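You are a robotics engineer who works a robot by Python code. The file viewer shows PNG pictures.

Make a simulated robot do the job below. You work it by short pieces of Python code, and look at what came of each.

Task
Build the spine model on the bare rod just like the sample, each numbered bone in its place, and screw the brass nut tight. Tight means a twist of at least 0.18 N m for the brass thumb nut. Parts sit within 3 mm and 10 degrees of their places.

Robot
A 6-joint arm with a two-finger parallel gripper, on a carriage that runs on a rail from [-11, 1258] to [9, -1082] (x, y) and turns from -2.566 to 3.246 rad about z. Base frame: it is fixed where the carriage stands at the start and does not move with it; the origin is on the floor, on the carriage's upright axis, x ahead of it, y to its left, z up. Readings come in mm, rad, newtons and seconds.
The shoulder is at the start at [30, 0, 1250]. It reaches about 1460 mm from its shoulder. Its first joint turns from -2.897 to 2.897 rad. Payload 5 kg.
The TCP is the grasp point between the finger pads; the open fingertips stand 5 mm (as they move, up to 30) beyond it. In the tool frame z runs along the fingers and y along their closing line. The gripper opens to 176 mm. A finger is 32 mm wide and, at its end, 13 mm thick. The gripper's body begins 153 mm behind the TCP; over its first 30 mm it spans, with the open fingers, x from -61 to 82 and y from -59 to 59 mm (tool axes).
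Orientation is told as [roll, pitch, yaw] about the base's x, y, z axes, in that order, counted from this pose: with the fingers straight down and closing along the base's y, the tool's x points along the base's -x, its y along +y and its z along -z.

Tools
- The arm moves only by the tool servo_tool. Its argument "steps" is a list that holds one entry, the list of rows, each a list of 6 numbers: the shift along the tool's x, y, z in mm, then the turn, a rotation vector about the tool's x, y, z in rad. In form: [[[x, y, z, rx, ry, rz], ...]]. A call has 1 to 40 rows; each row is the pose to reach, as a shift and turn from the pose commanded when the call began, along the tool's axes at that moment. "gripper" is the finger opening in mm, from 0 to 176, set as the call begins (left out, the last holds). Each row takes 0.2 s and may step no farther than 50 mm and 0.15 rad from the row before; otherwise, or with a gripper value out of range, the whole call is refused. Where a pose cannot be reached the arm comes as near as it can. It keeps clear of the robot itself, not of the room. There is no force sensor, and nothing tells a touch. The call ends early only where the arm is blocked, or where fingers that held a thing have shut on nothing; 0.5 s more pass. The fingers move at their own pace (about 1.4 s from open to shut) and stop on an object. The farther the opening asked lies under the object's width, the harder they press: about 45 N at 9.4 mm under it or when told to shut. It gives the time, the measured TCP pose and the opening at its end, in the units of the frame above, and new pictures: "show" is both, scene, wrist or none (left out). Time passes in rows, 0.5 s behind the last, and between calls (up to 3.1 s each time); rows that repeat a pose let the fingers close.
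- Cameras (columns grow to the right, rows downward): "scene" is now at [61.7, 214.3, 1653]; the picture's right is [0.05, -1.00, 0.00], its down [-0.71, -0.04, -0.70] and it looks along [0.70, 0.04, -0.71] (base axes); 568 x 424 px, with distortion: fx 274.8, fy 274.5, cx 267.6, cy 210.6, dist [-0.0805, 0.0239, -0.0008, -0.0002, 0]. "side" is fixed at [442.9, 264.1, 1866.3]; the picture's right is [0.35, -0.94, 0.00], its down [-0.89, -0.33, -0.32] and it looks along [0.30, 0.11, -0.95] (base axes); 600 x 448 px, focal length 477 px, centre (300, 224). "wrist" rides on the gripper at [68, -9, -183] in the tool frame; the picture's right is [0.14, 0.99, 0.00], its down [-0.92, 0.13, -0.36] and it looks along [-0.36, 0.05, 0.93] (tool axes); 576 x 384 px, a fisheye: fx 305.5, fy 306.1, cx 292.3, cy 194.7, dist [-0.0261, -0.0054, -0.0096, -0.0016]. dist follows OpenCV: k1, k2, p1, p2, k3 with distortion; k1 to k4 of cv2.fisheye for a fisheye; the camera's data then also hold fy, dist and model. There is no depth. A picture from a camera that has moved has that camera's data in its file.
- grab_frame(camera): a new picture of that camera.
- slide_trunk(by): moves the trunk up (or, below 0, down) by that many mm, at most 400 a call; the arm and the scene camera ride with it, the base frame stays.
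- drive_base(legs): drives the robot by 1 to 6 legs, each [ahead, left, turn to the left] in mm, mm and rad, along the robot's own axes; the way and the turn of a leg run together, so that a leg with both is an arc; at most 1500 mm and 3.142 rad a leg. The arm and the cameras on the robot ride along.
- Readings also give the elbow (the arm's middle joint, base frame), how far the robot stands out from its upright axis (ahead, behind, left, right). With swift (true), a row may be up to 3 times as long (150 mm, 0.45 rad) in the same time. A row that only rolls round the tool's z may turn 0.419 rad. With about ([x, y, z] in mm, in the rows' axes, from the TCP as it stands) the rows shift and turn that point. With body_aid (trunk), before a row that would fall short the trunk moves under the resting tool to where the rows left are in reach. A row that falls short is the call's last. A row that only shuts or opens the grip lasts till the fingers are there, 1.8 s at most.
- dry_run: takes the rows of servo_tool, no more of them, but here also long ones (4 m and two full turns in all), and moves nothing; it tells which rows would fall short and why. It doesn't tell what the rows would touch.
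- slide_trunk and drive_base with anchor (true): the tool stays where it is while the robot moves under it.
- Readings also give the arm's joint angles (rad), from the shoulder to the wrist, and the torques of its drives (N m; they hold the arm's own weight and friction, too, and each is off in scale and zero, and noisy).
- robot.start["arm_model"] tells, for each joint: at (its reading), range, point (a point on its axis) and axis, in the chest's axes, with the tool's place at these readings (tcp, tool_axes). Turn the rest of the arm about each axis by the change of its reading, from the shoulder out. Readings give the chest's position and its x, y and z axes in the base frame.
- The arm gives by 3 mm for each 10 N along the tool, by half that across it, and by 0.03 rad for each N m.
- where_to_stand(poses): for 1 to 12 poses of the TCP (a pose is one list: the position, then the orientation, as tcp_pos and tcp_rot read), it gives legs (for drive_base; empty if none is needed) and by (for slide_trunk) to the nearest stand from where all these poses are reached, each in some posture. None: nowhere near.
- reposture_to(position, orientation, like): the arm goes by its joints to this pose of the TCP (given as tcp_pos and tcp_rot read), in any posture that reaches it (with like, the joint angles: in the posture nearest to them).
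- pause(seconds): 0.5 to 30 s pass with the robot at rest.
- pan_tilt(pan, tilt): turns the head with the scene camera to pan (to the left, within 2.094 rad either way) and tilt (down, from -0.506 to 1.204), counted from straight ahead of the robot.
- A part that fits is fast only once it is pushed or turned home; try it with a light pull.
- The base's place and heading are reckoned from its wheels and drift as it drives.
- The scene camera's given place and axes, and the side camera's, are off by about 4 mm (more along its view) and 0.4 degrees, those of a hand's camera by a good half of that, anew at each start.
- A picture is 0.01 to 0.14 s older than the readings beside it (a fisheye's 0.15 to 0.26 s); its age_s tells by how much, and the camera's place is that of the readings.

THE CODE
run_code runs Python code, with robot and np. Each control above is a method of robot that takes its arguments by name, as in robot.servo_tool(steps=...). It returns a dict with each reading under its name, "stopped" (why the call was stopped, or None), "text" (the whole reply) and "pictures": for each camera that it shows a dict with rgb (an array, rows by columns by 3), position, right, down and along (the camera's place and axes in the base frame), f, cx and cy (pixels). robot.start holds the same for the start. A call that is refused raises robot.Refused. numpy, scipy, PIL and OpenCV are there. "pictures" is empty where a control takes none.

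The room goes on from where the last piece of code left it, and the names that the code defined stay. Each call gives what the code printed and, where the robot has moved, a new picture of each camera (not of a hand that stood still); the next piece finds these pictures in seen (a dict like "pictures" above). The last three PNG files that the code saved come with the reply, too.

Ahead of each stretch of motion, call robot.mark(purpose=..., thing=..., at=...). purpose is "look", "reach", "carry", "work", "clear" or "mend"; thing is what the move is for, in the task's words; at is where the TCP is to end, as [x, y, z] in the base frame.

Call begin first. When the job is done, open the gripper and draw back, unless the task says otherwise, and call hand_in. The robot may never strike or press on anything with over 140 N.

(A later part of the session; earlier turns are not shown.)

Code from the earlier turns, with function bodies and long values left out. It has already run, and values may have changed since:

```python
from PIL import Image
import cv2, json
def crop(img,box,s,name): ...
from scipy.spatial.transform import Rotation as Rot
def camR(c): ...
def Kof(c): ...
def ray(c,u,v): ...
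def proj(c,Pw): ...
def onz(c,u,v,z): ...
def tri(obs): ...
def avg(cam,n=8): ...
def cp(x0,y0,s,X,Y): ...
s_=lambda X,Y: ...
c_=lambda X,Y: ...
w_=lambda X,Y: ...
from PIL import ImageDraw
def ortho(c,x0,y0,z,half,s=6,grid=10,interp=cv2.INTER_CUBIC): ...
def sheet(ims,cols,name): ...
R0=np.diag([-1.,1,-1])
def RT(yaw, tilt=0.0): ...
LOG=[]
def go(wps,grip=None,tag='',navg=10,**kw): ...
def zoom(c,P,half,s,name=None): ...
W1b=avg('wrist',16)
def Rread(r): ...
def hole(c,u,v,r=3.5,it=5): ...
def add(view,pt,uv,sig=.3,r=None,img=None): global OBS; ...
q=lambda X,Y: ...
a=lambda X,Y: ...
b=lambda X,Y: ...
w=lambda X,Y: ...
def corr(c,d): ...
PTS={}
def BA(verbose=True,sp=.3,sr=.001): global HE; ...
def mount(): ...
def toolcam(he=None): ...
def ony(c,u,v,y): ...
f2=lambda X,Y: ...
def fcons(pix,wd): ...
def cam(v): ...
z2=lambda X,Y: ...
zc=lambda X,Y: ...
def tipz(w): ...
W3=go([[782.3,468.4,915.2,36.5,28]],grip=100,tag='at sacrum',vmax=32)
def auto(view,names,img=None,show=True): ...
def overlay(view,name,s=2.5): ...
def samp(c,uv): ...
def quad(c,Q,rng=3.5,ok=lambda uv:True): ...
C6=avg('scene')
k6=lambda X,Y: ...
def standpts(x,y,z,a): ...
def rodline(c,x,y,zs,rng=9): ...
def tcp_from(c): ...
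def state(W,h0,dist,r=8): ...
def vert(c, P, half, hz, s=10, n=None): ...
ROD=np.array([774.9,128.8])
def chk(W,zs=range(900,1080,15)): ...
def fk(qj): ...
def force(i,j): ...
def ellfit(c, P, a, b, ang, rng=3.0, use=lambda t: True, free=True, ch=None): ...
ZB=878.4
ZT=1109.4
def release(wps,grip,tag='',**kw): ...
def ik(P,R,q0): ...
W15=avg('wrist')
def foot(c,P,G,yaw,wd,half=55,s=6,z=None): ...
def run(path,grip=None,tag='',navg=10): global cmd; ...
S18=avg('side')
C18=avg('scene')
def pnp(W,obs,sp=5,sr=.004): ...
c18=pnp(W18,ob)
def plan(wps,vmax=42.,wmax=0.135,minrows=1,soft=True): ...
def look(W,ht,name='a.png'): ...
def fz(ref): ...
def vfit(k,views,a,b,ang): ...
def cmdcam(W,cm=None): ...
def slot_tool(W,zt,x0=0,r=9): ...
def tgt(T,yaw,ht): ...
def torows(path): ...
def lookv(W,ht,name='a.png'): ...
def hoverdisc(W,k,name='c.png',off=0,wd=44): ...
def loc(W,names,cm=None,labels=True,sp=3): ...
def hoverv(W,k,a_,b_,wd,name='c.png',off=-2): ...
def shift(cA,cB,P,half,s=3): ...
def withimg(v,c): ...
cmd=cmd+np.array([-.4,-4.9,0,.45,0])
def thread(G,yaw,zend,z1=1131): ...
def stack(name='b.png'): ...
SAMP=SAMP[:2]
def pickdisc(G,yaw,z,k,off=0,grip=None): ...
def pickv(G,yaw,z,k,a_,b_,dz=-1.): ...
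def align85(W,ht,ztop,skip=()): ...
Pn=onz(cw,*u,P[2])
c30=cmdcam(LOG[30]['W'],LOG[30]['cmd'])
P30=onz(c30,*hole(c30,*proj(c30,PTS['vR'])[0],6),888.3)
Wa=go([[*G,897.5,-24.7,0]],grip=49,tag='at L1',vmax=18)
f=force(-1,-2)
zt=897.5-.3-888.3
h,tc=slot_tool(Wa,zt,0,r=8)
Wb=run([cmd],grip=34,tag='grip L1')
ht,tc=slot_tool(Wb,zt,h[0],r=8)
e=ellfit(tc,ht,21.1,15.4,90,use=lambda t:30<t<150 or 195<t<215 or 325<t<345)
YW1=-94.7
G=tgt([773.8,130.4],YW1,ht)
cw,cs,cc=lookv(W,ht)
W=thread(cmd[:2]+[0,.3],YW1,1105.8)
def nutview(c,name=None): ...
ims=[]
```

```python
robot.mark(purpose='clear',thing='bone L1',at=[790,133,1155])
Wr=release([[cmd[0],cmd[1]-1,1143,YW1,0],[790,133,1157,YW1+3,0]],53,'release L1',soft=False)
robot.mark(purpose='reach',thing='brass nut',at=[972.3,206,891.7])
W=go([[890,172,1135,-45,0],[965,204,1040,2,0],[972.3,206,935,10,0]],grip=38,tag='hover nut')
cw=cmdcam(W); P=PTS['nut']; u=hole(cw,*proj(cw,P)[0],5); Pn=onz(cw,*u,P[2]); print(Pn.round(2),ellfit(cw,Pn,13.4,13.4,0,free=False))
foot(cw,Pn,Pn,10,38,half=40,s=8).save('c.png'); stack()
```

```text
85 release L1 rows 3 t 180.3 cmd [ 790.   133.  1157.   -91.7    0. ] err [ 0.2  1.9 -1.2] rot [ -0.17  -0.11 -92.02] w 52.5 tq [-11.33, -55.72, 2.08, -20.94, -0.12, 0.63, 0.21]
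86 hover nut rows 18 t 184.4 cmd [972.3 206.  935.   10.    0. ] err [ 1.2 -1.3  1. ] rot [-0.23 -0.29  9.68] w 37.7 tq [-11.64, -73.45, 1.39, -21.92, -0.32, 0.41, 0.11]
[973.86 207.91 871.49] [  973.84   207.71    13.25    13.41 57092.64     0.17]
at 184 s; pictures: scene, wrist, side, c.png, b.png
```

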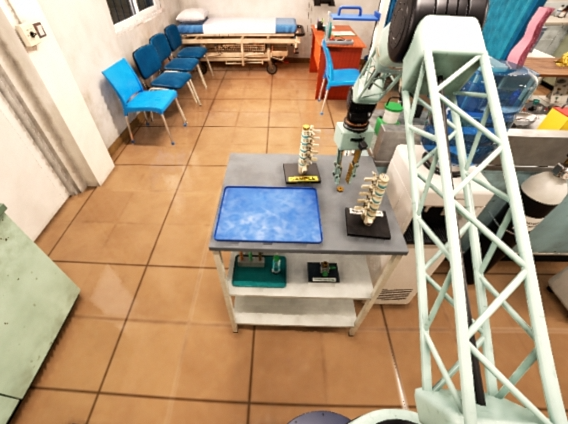

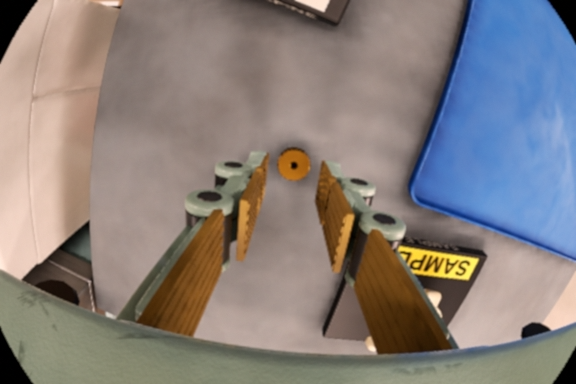

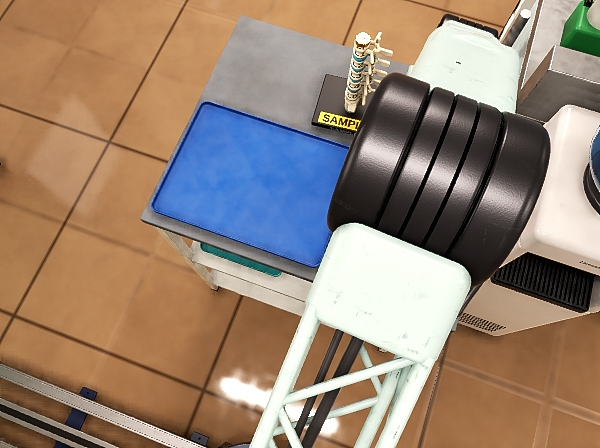

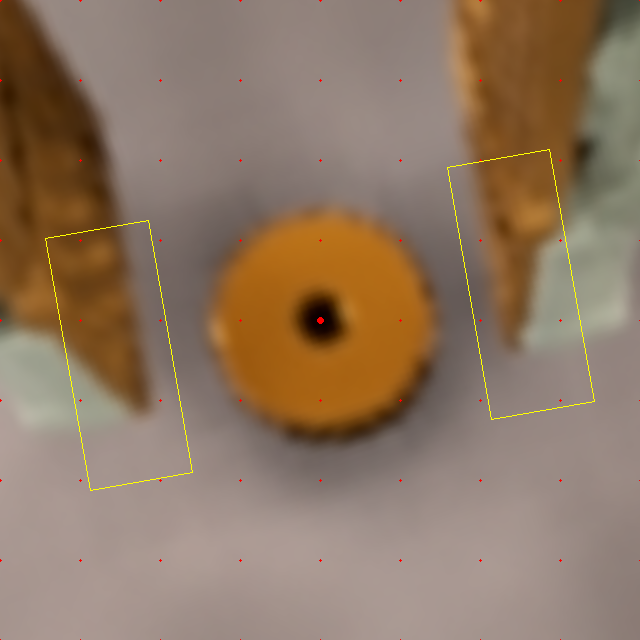

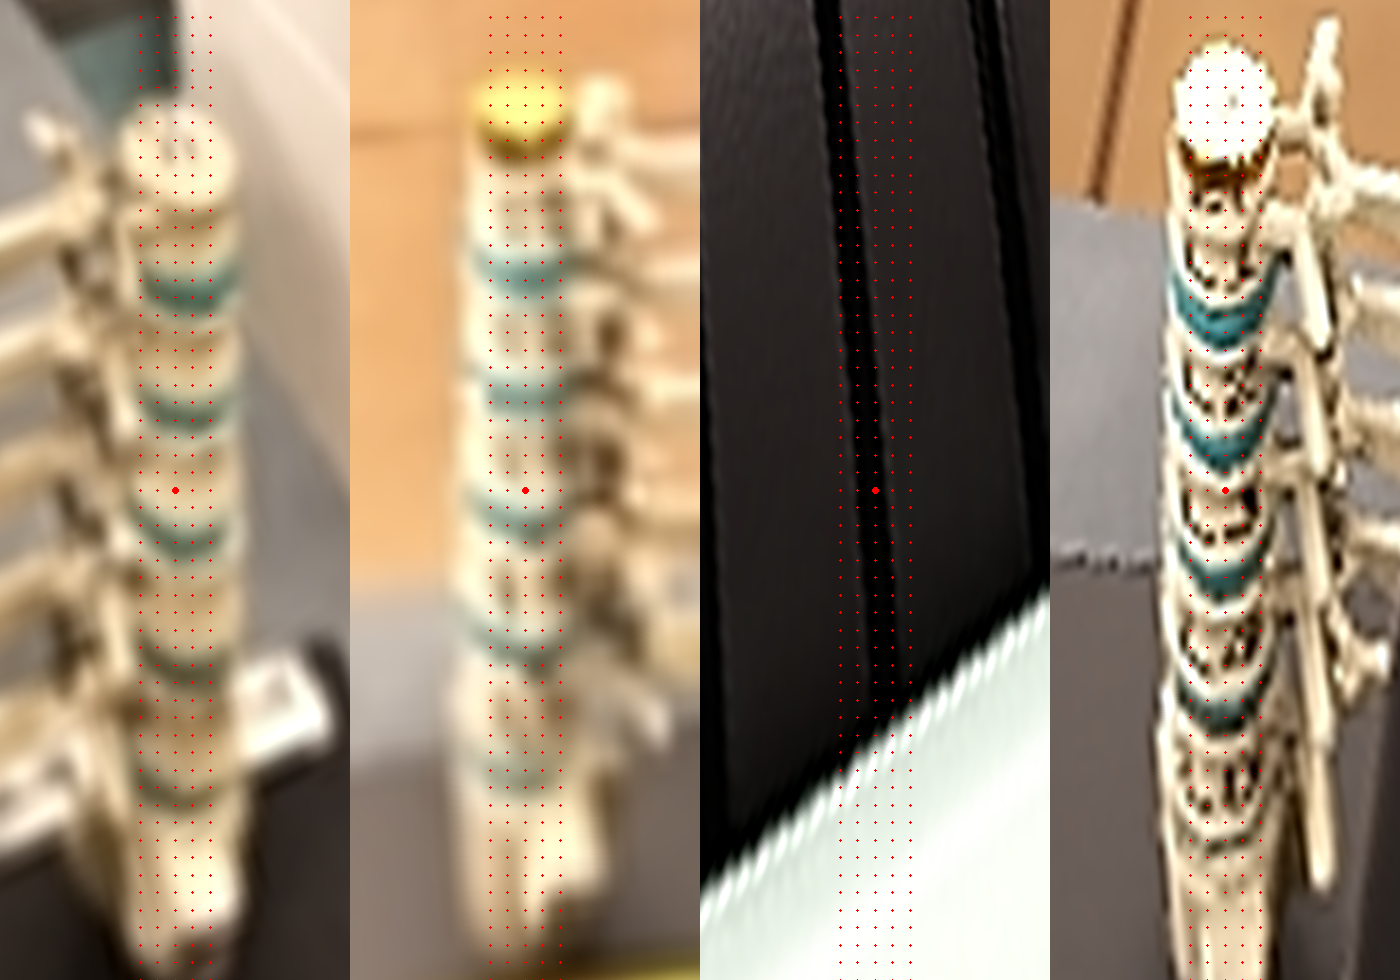

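```python
Pnut=Pn.copy()
cs_=[]
for i in (13,30,44,79,80):
    c=cam('W14') if i==13 else cmdcam(LOG[i]['W'],LOG[i]['cmd'])
    P=onz(c,*hole(c,*proj(c,PTS['vR'])[0],6.2*305/np.linalg.norm(PTS['vR']-c['position']),it=10),888.3); c=dict(c); c['position']=c['position']-P; cs_.append(c)
c=dict(cam('W3')); c['position']=c['position']-PTS['vR']; cs_.append(c)
sheet([ortho(c,-18,8,0,40,s=6,grid=0) for c in cs_],3,'a.png'); print([c['position'].round() for c in cs_])
crop(W['rgb'],(205,135,385,235),8,'b.png')
```

```text
[array([-153.,  -43.,  243.]), array([-142.,  -58.,  232.]), array([-54.,  79., 232.]), array([-64.,  17., 237.]), array([-66.,  20., 194.]), array([-258.,   15.,  159.])]
at 184 s; pictures: a.png, b.png
```

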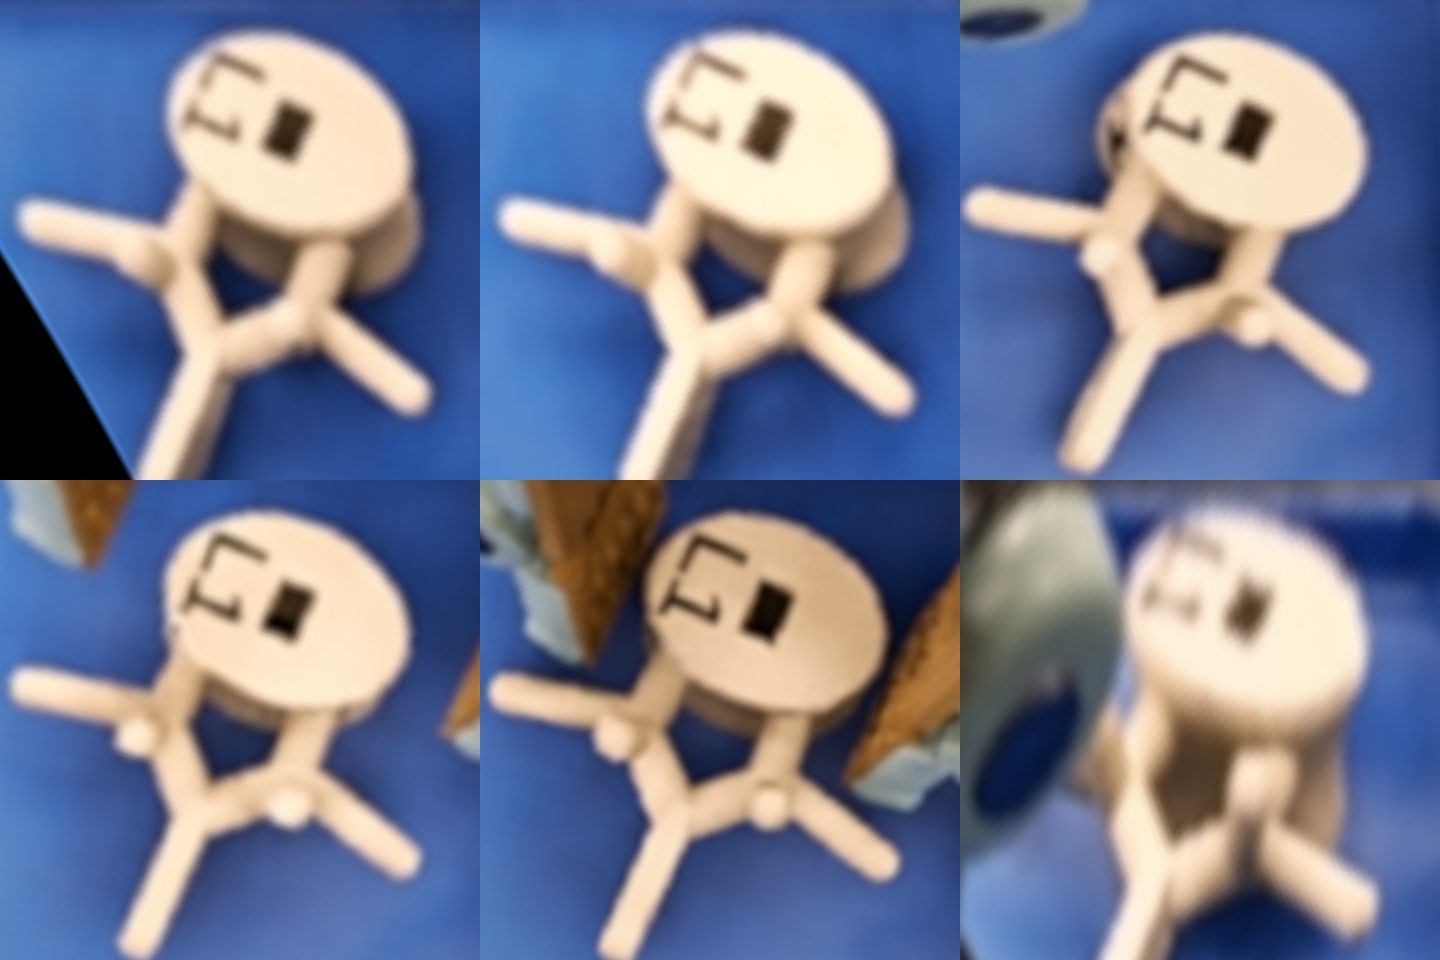

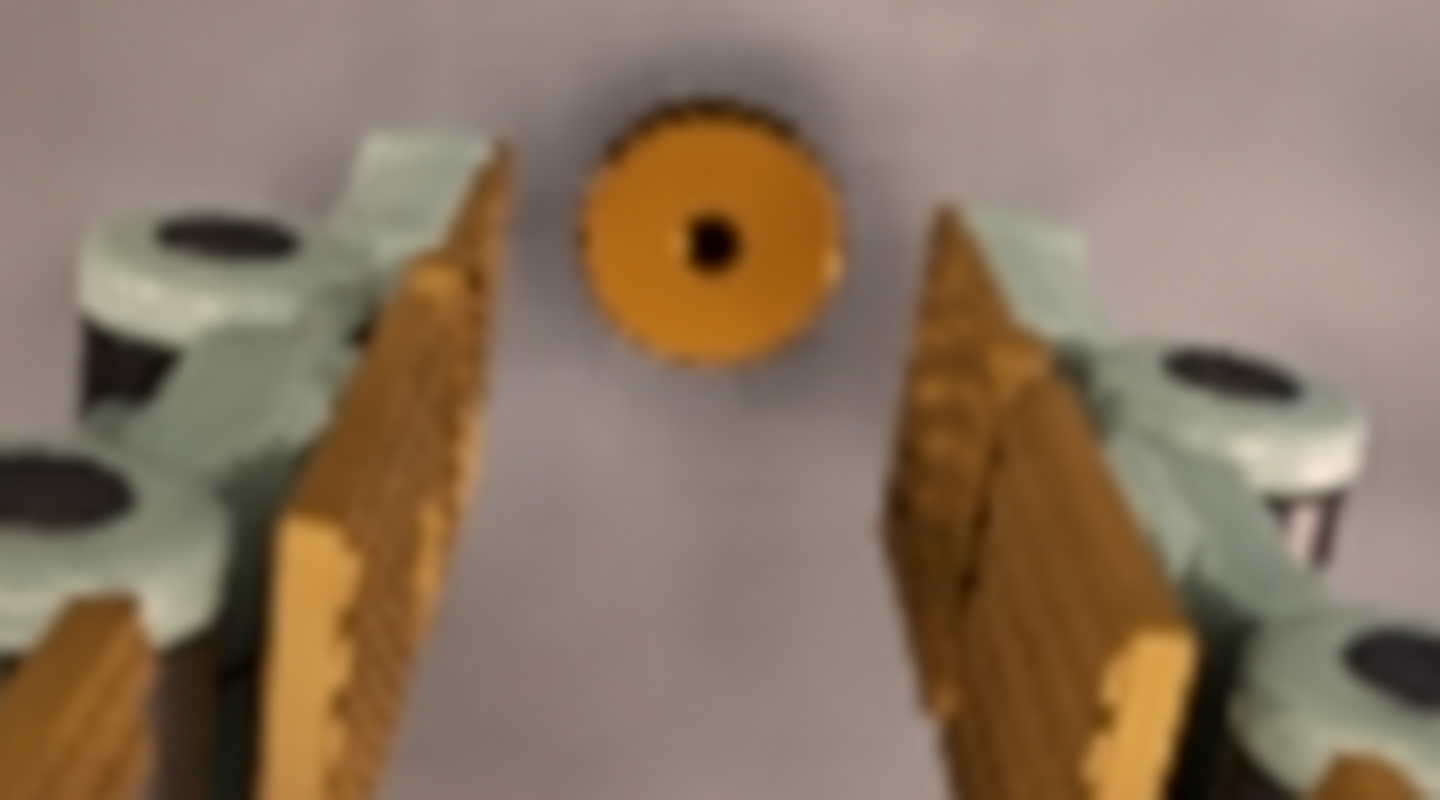

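```python
def planeview(c,O,ex,ey,hx,hy,s,grid=5):
    a=(np.arange(int(2*hx*s))+.5)/s-hx; b=(np.arange(int(2*hy*s))+.5)/s-hy; A,B=np.meshgrid(a,b)
    uv=proj(c,np.array(O)+A.reshape(-1,1)*ex+B.reshape(-1,1)*ey).astype(np.float32)
    im=Image.fromarray(cv2.remap(c['rgb'],uv[:,0].reshape(A.shape),uv[:,1].reshape(A.shape),cv2.INTER_CUBIC)); d=ImageDraw.Draw(im)
    for x in np.arange(-(hx//grid)*grid,hx,grid):
        for y in np.arange(-(hy//grid)*grid,hy,grid):
            u=(x+hx)*s; v=(y+hy)*s; r=3 if x==0 and y==0 else 1; d.ellipse([u-r,v-r,u+r,v+r],fill=(255,0,0))
    return im
p,e=tcp_from(cam('W6')); R=Rot.from_euler('xyz',e,degrees=True).as_matrix()@R0
cc=cam('C'); cc['rgb']=C6['rgb']
ims=[planeview(cc,p+R@[0,-55,28],R[:,0],R[:,2],24,24,10)]
for Wx,wd in ((W3,100),(W15,48.1)):
    tc=toolcam(); tc['rgb']=Wx['rgb']
    for sg in (-1,1): ims.append(planeview(tc,[0,sg*wd/2,tipz(wd)],np.array([1.,0,0]),np.array([0,0,1.]),24,24,10))
tc=toolcam(); tc['rgb']=W1b['rgb']; ims.append(planeview(tc,[0,88,5],np.array([1.,0,0]),np.array([0,0,1.]),24,24,10))
sheet(ims,3,'a.png')
p,e=tcp_from(cam('W0')); R=Rot.from_euler('xyz',e,degrees=True).as_matrix()@R0
ims=[planeview(cam('C'),p+R@[16,88,5],R[:,1],R[:,2],30,30,8),planeview(cam('C'),p+R@[0,-88,5],R[:,0],R[:,2],30,30,8),planeview(cam('S'),p+R@[16,88,5],R[:,1],R[:,2],30,30,8)]
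cc=cam('C'); cc['rgb']=C18['rgb']; R=RT(-5.3); p=np.array([790.7,151.8,1139.1])-R@[7.1,0,22.6]
ims+=[planeview(cc,p+R@[16,0,30],R[:,1],R[:,2],40,40,6),planeview(withimg('S',S18),p+R@[16,0,30],R[:,1],R[:,2],40,40,6)]
sheet(ims,3,'b.png')
```

```text
at 184 s; pictures: a.png, b.png
```

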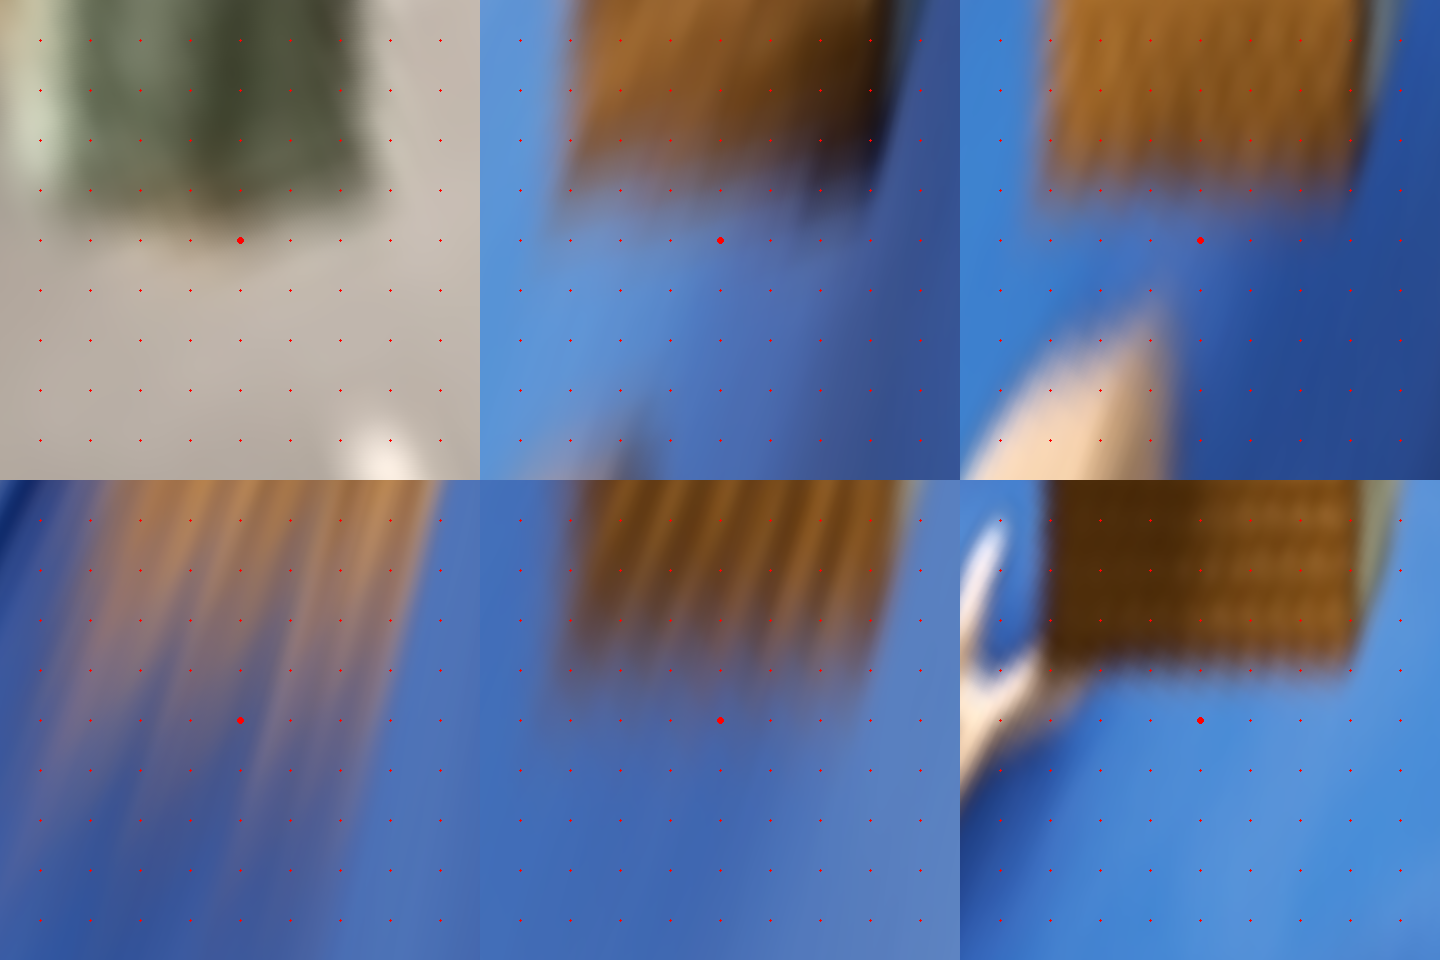

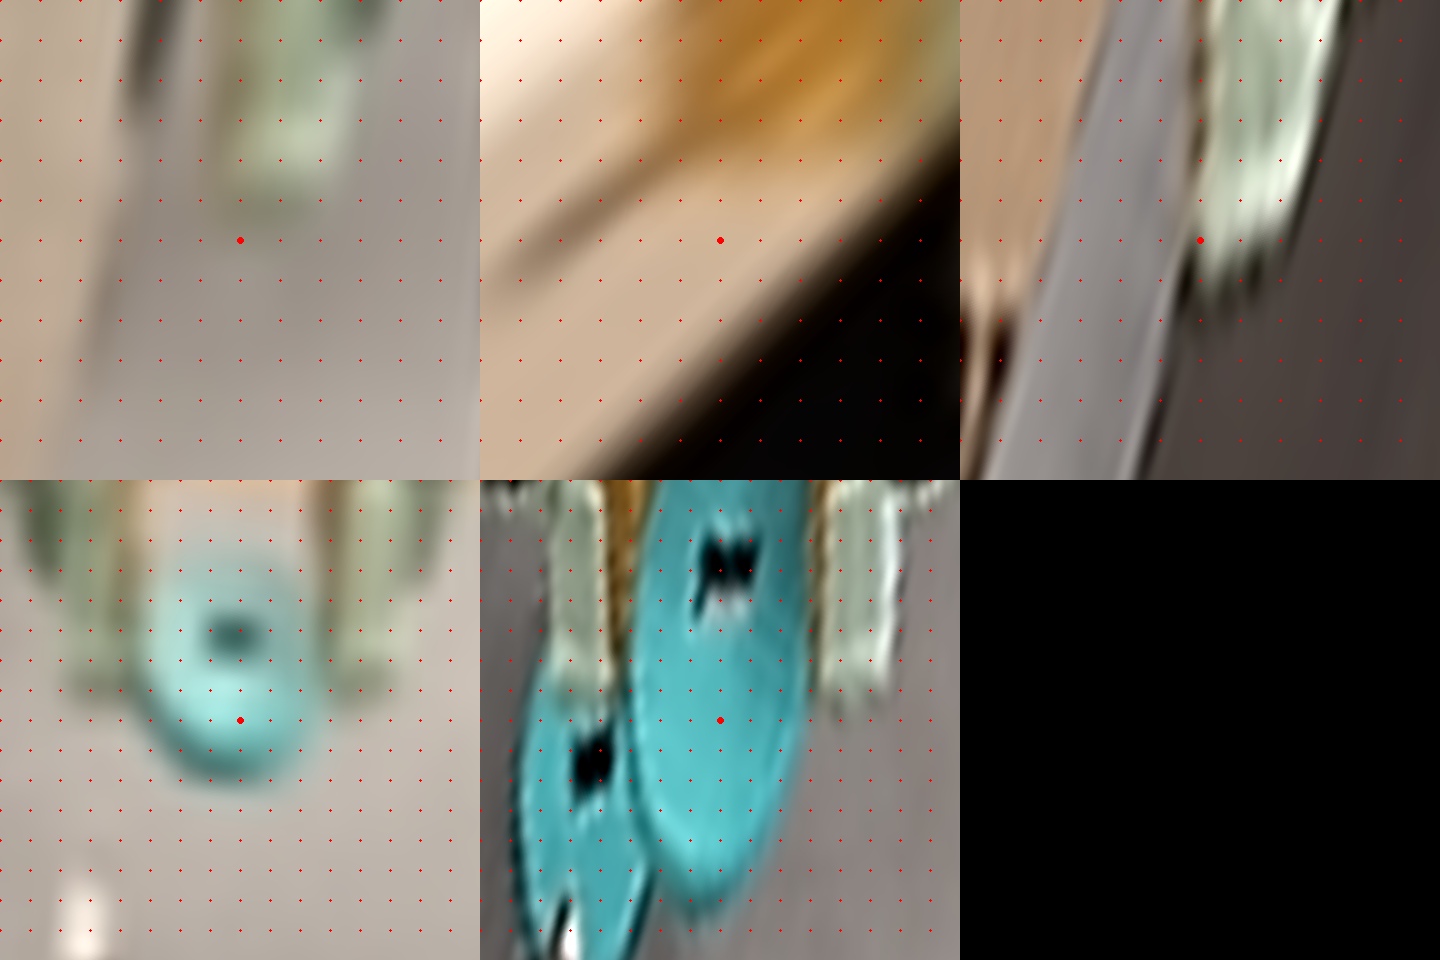

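```python
robot.mark(purpose='reach',thing='brass nut',at=[973.2,207.4,893.4])
Wa=go([[973.2,207.4,893.4,10,0]],tag='at nut',vmax=18); print(force(-1,-2))
zt=22.2; h,tc=slot_tool(Wa,zt,0,r=6); print(h.round(2),ellfit(tc,h,13.4,13.4,0,free=True)[:4])
crop(Wa['rgb'],(235,135,355,225),8,'b.png')
```

```text
87 at nut rows 5 t 185.7 cmd [973.2 207.4 893.4  10.    0. ] err [ 1.8 -1.8  0.8] rot [-0.23 -0.23  9.68] w 37.7 tq [-12.56, -74.64, 2.63, -20.84, -0.13, 0.53, 0.37]
[ 0.5 -0.9 -0.2]
[ 0.03  0.1  22.2 ] [ 0.08  0.03 13.56 13.36]
at 186 s; pictures: scene, wrist, side, b.png
```

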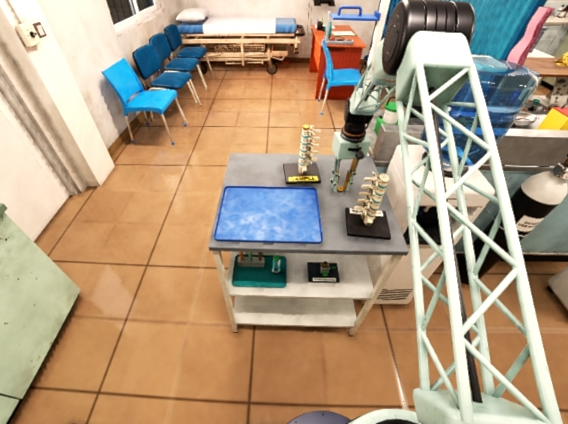

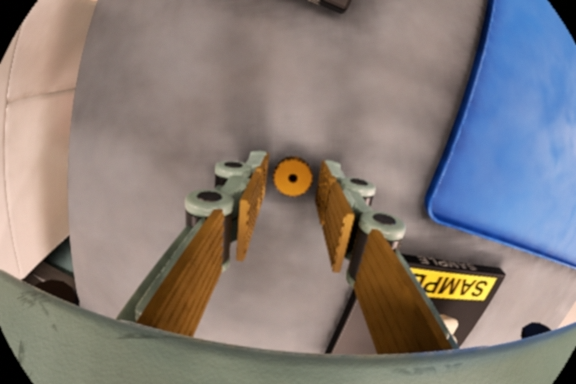

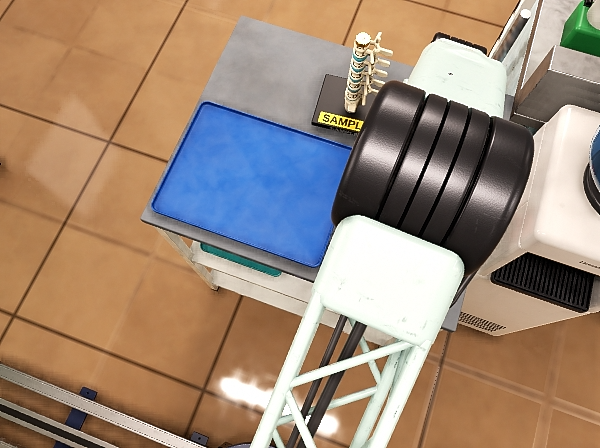

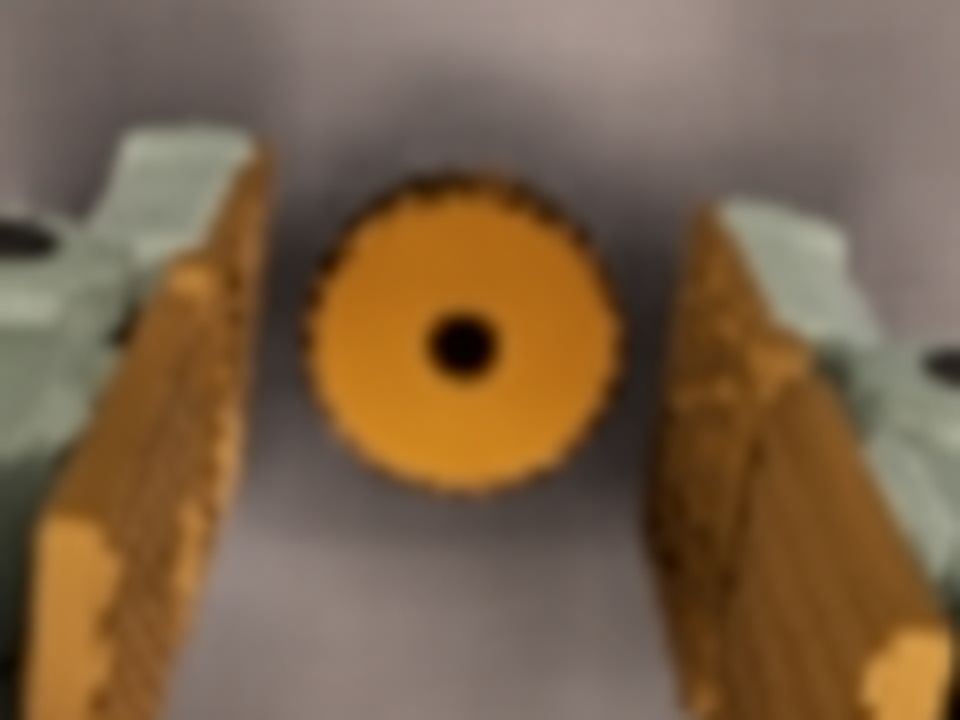

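```python
Wb=run([cmd],grip=19,tag='grip nut'); assert 24<LOG[-1]['r']['width']<30
ht,tc=slot_tool(Wb,zt,0,r=6); print(ht.round(2),ellfit(tc,ht,13.4,13.4,0,free=False)[:4])
robot.mark(purpose='carry',thing='brass nut',at=[773.7,130,1140])
W=go([[971,206,960,14,0],[905,168,1130,85,0],[803.2,117.5,1149,157,0]],tag='nut near tip')
h,tc=slot_tool(W,zt,0,r=6); print(h.round(2),ellfit(tc,ht,13.4,13.4,0,free=False)[:4])
cw=cmdcam(W)
sheet([Image.fromarray(W['rgb']).crop((240,140,350,250)).resize((720,720),Image.BICUBIC),ortho(cw,773.7,130,ZT,12,s=30,grid=2),ortho(cw,773.7,130,1098.5,30,s=12,grid=5),vert(cw,[773.7,130,1104],12,12,30)],2,'a.png')
```

```text
88 grip nut rows 1 t 186.2 cmd [973.2 207.4 893.4  10.    0. ] err [ 1.8 -1.8  0.7] rot [-0.23 -0.23  9.68] w 25.7 tq [-11.92, -74.66, 2.48, -21.65, -0.26, 0.41, 0.39]
[-0.14  0.08 22.2 ] [-0.23  0.11 13.42 13.06]
89 nut near tip rows 23 t 191.4 cmd [ 803.2  117.5 1149.   157.     0. ] err [-0.1  0.3  0.2] rot [  0.11   0.   156.82] w 25.7 tq [-11.48, -56.4, 2.53, -22.78, -0.21, 0.59, 0.44]
[-0.58  0.03 22.2 ] [-0.17 -0.   13.89 13.31]
at 191 s; pictures: scene, wrist, side, a.png
```

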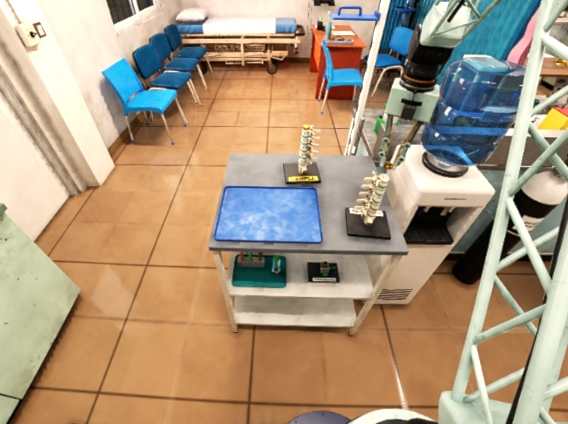

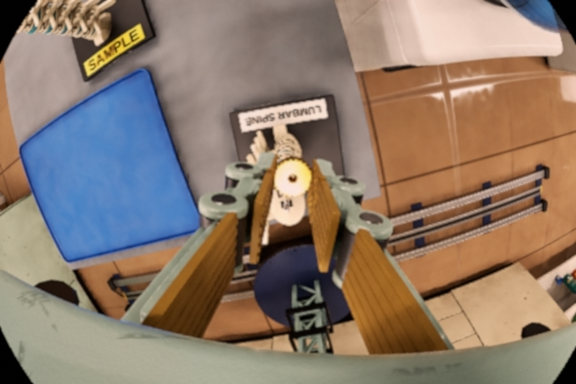

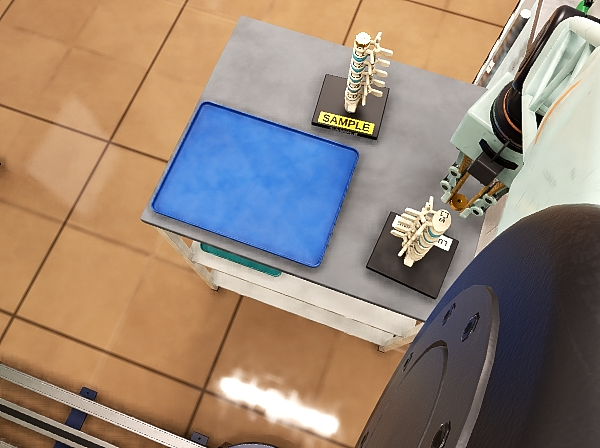

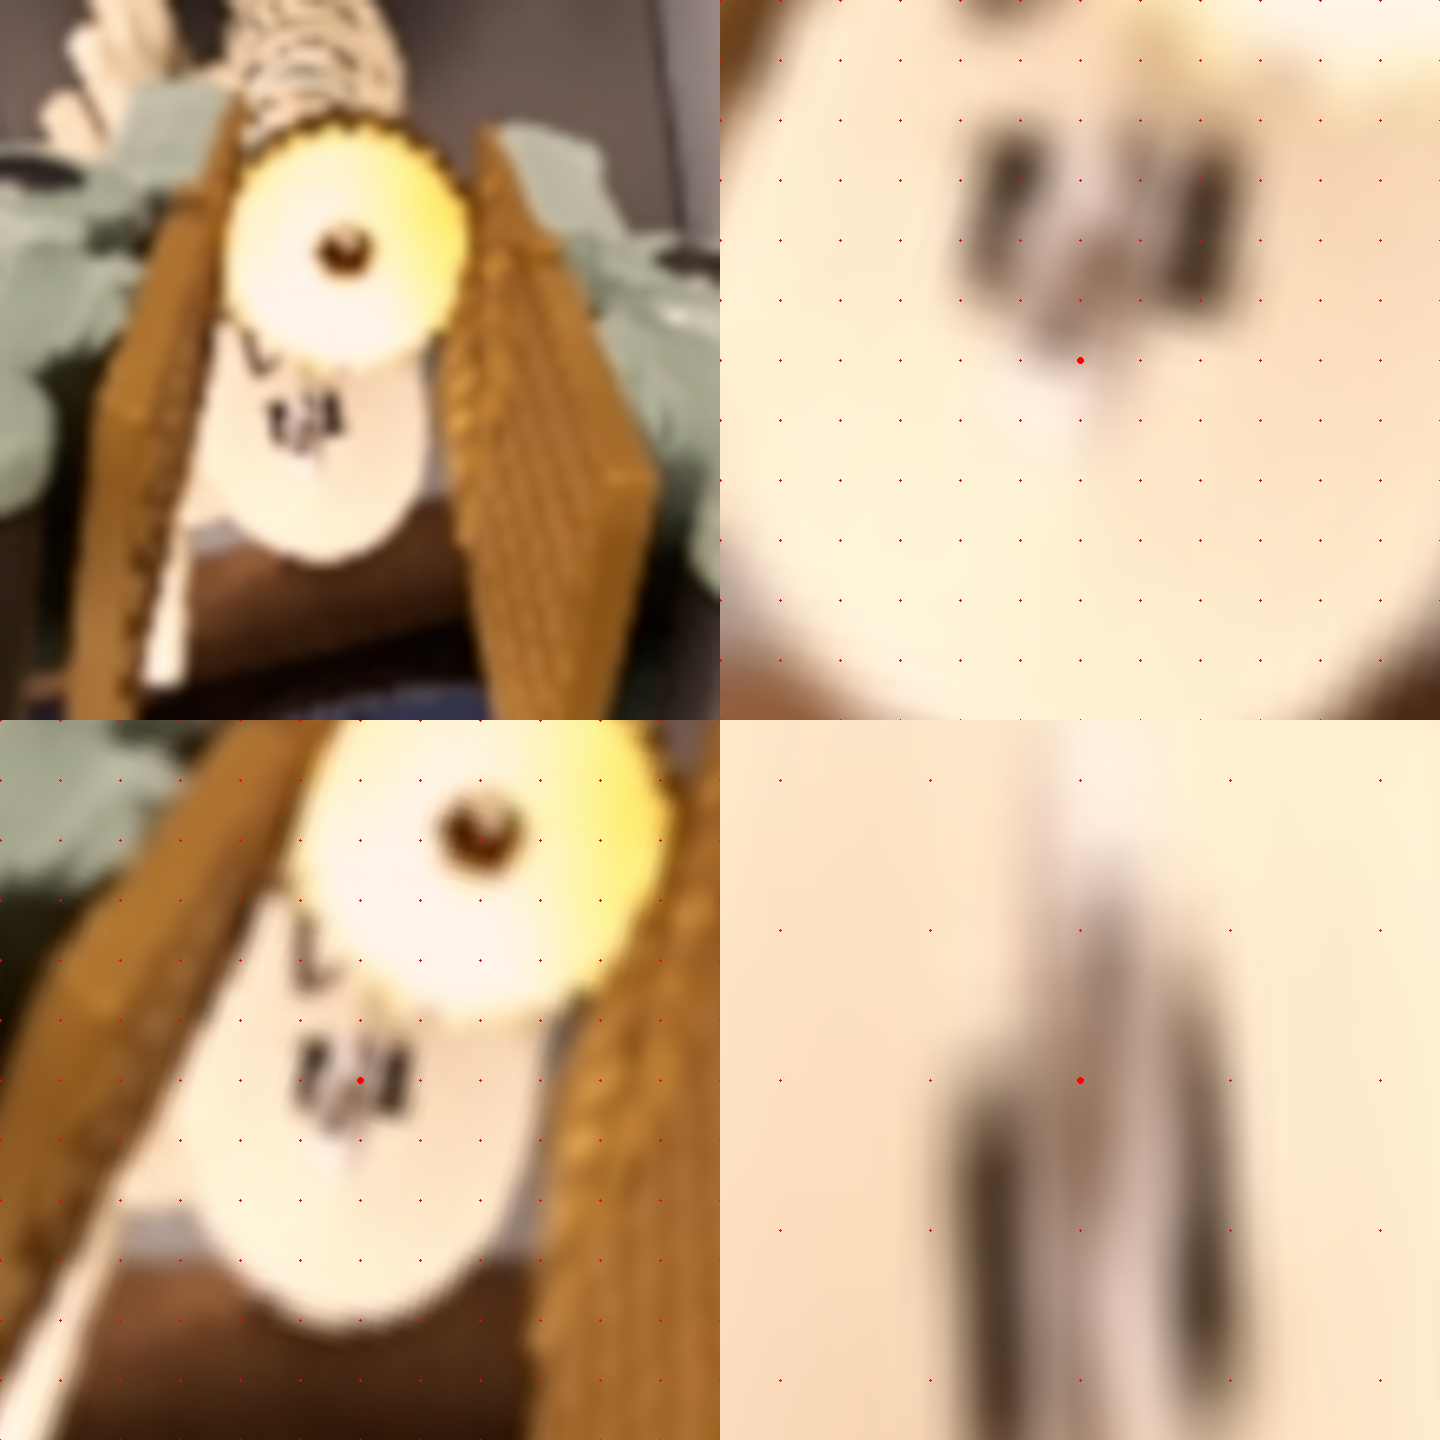

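```python
W89=W; cw89=cw
S89=avg('side',8); C89=avg('scene',8); cs=withimg('S',S89); Hn=cmd[:3]+RT(cmd[3])@[-.2,0.05,22.2]
un=hole(cs,*proj(cs,Hn)[0],2.6,it=10); Ps=onz(cs,*un,Hn[2]); print('nut cmd',Hn.round(2),'side',Ps.round(2),ellfit(cs,Ps,13.4,13.4,0,free=False,use=lambda t:t<80 or t>240)[:2])
print(ellfit(cw,[773.9,130.6,1098.5],21.1,15.3,-5,use=lambda t:140<t<275,free=False),ellfit(cs,[775,128.5,1098.5],21.1,15.3,-5,free=False))
sheet([ortho(cs,*Hn,24,s=12,grid=5),ortho(cs,773.7,130,1098.5,24,s=12,grid=5),ortho(cmdcam(LOG[85]['W'],LOG[85]['cmd']),773.7,130,1098.5,24,s=12,grid=5),ortho(cmdcam(LOG[84]['W'],LOG[84]['cmd']),773.7,130,1097,24,s=12,grid=5)],2,'a.png')
Lq=[PTS[k] for k in ['l1','l2','l3','l4']]; print([(p-l)[:2].round(1) for p,l in zip(quad(cw,Lq,rng=5),Lq) if p is not None])
```

```text
nut cmd [ 803.    117.53 1126.8 ] side [ 804.31  116.85 1126.8 ] [804.63 116.87]
[774.28 130.34  21.1   15.3   -3.61   0.08] [772.87 129.71  20.97  15.55  -0.88   0.29]
[array([-1.1,  2.7]), array([-1.4,  2.8]), array([-0.7,  2. ]), array([-0.4,  2.1])]
at 191 s; pictures: a.png
```

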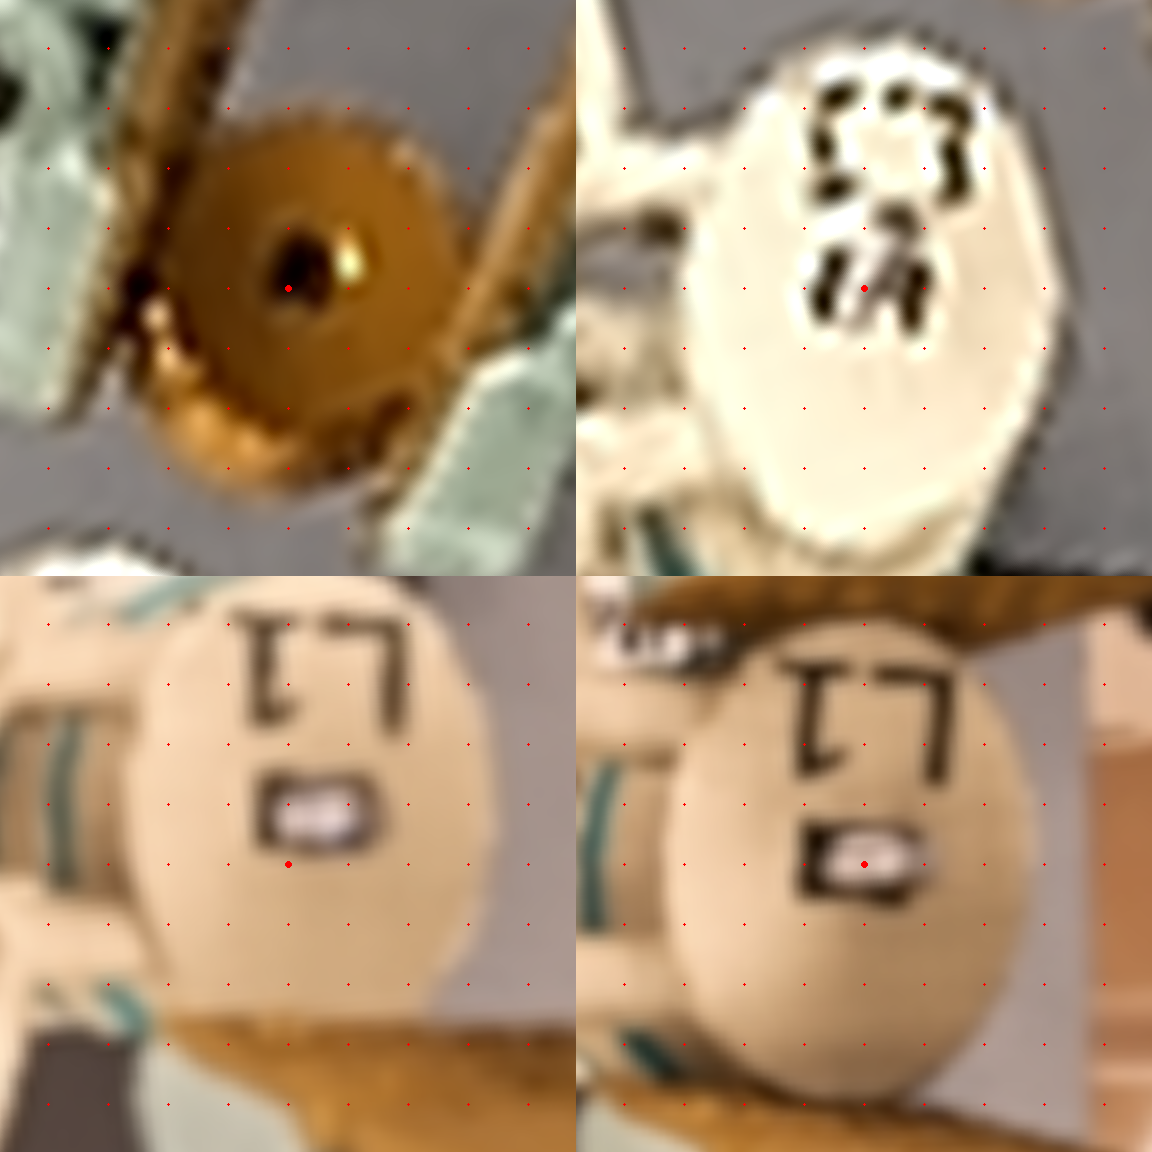

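```python
W=go([[773.4,130.45,1144.8,157,0]],tag='nut over tip',vmax=16)
def nutlook(W,name='a.png',zt=22.2):
    cw=cmdcam(W); Sx=avg('side',6); Cx=avg('scene',6); cs=withimg('S',Sx); cc=withimg('C',Cx); Hn=cmd[:3]+RT(cmd[3])@[-.2,0.05,zt]
    sheet([ortho(cw,*Hn,24,s=10,grid=5),ortho(cw,773.2,130.5,1096.5,48,s=5,grid=5),ortho(cs,*Hn,24,s=10,grid=5),ortho(cw,*Hn,6,s=40,grid=1),vert(cc,[*ROD,1100],30,30,8),ortho(cs,*ROD,ZB,110,s=2.18,grid=10)],3,name)
    Lq=[PTS[k] for k in ['l1','l2','l3','l4']]; print('label',[(p-l)[:2].round(1) for p,l in zip(quad(cw,Lq,rng=5),Lq) if p is not None])
    un=hole(cs,*proj(cs,Hn+[1.3,-.7,0])[0],2.6,it=10); print('nut cmd',Hn.round(2),'side',onz(cs,*un,Hn[2]).round(2))
    LOG[-1]['S']=Sx; LOG[-1]['C']=Cx
    return cw,cs,cc
cw,cs,cc=nutlook(W)
print(ellfit(cw,[773.2,130.5,1096.5],21.1,15.3,-5,use=lambda t:t<20 or t>290,free=False), ellfit(cw89,[773.2,130.5,1096.5],21.1,15.3,-5,use=lambda t:140<t<275,free=False))
```

```text
90 nut over tip rows 5 t 192.6 cmd [ 773.4  130.4 1144.8  157.     0. ] err [0.4 1.9 1. ] rot [  0.11   0.   156.82] w 25.7 tq [-11.91, -55.02, 1.66, -21.56, -0.22, 0.5, 0.29]
label [array([-2.6,  2.9]), array([-2.6,  2.8]), array([-2.4,  2.4]), array([-2. ,  2.4])]
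nut cmd [ 773.2   130.48 1122.6 ] side [ 775.62  128.64 1122.6 ]
[ 779.3   135.73   21.1    15.3  -800.86    0.18] [773.31 130.51  21.1   15.3   -4.27   0.11]
at 193 s; pictures: scene, wrist, side, a.png
```

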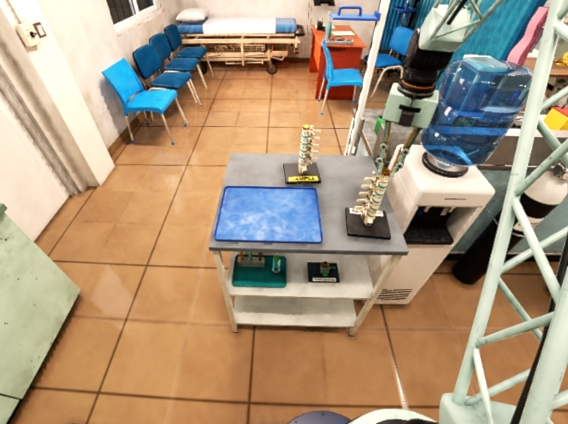

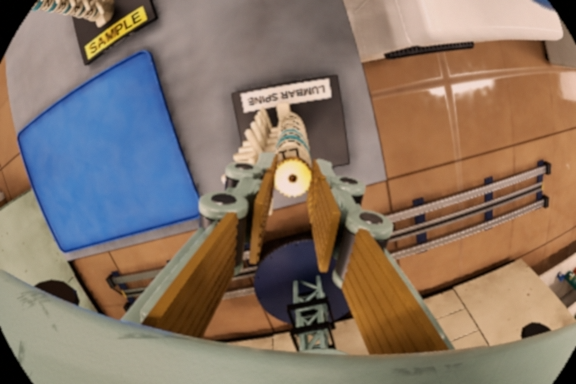

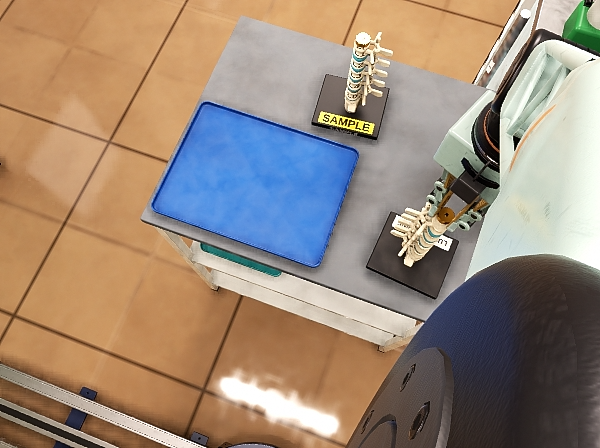

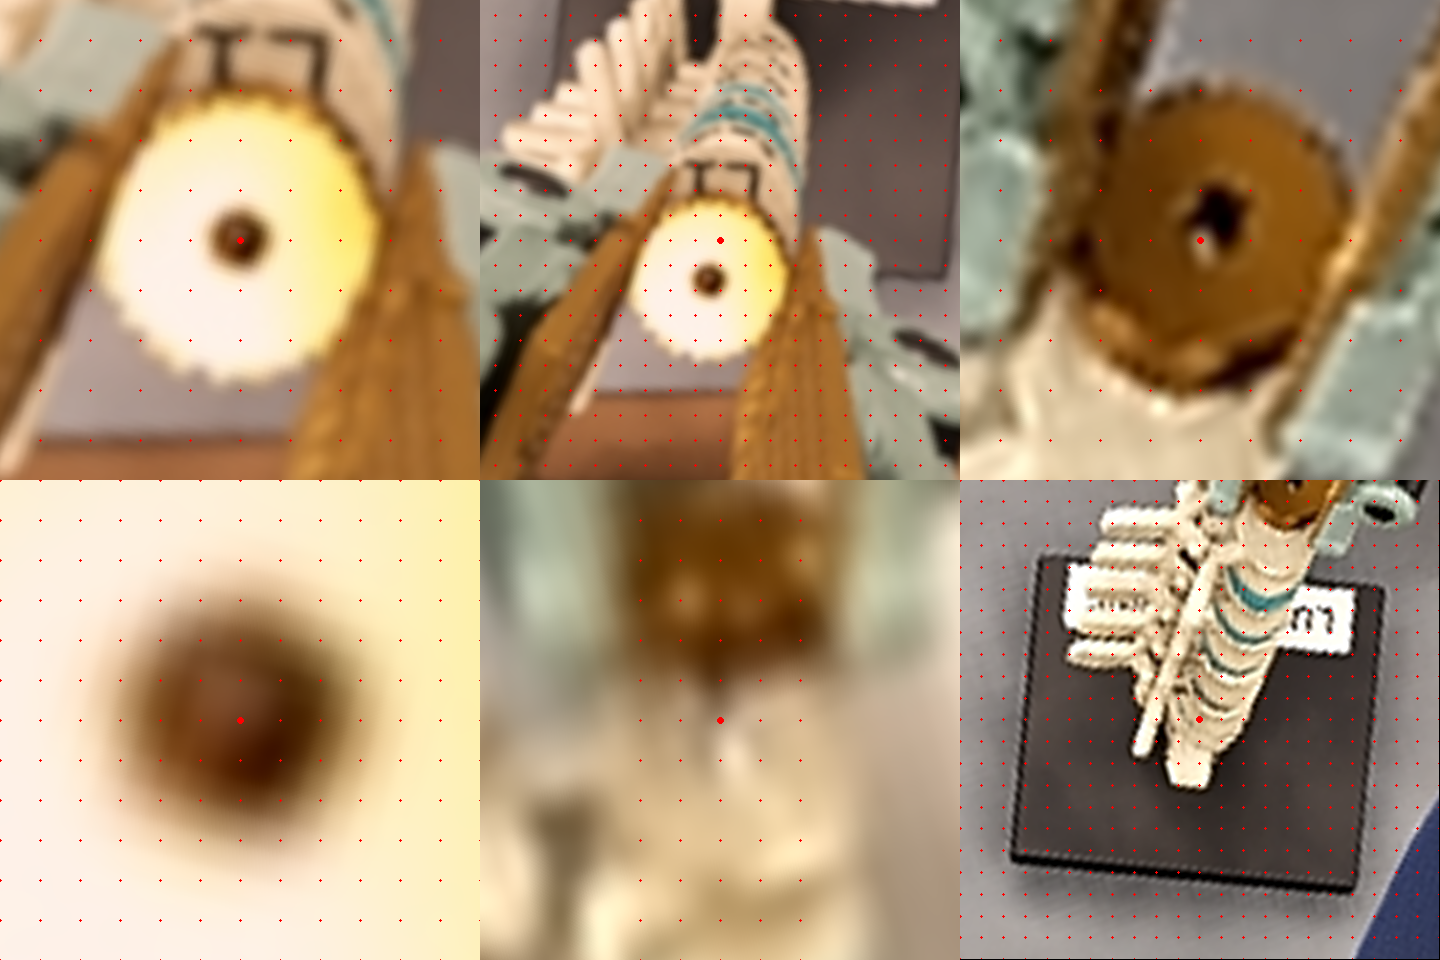

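```python
iN=len(LOG)-1
NG=np.array([772.7,130.55])
W=run([np.array([*NG,z,157,0]) for z in (1143.8,1141.5,1139.5,1138.8)],tag='nut on'); print(fz(iN))
cw,cs,cc=nutlook(W)
print(LOG[-1]['r']['text'])
```

```text
91 nut on rows 4 t 193.6 cmd [ 772.7  130.6 1138.8  157.     0. ] err [ 1.7 -0.2 -0.1] rot [  0.11  -0.11 156.82] w 25.7 tq [-11.35, -54.5, 3.37, -21.08, -0.24, 0.2, 0.36]
[-0.8  0.3  1.7]
label [array([-1.2,  2.2]), array([-1.2,  2.2]), array([-0.7,  2.1]), array([-0.6,  2.5])]
nut cmd [ 772.5   130.58 1116.6 ] side [ 775.02  129.43 1116.6 ]
time: 193.6
tcp_pos: [774.4, 130.4, 1138.7]
tcp_rot: [0.002, -0.002, 2.737]
width: 25.7
joint angles: [0.164, 0.576, 0.0, 1.775, -0.005, 0.794, -2.901]
joint torques: [-11.35, -54.5, 3.37, -21.08, -0.24, 0.2, 0.36]
elbow: [413.1, 192.7, 1769.4]
joints allow a turn about the tool's z of: [5.934, 0.0]
trunk travel left (down, up): [-217.0, 133.0]
robot x, y, heading: [-0.7, 256.9, -0.004]
stands out: [864.0, 247.0, 1231.0, 1571.0]
chest position: [-2.9, 258.7, 1249.4]
chest axes: [[1.0, -0.0028, 0.0], [0.0028, 1.0, 0.0], [0.0, 0.0, 1.0]]
head pan, tilt: [0.052, 0.792]
at 194 s; pictures: scene, wrist, side, a.png
```

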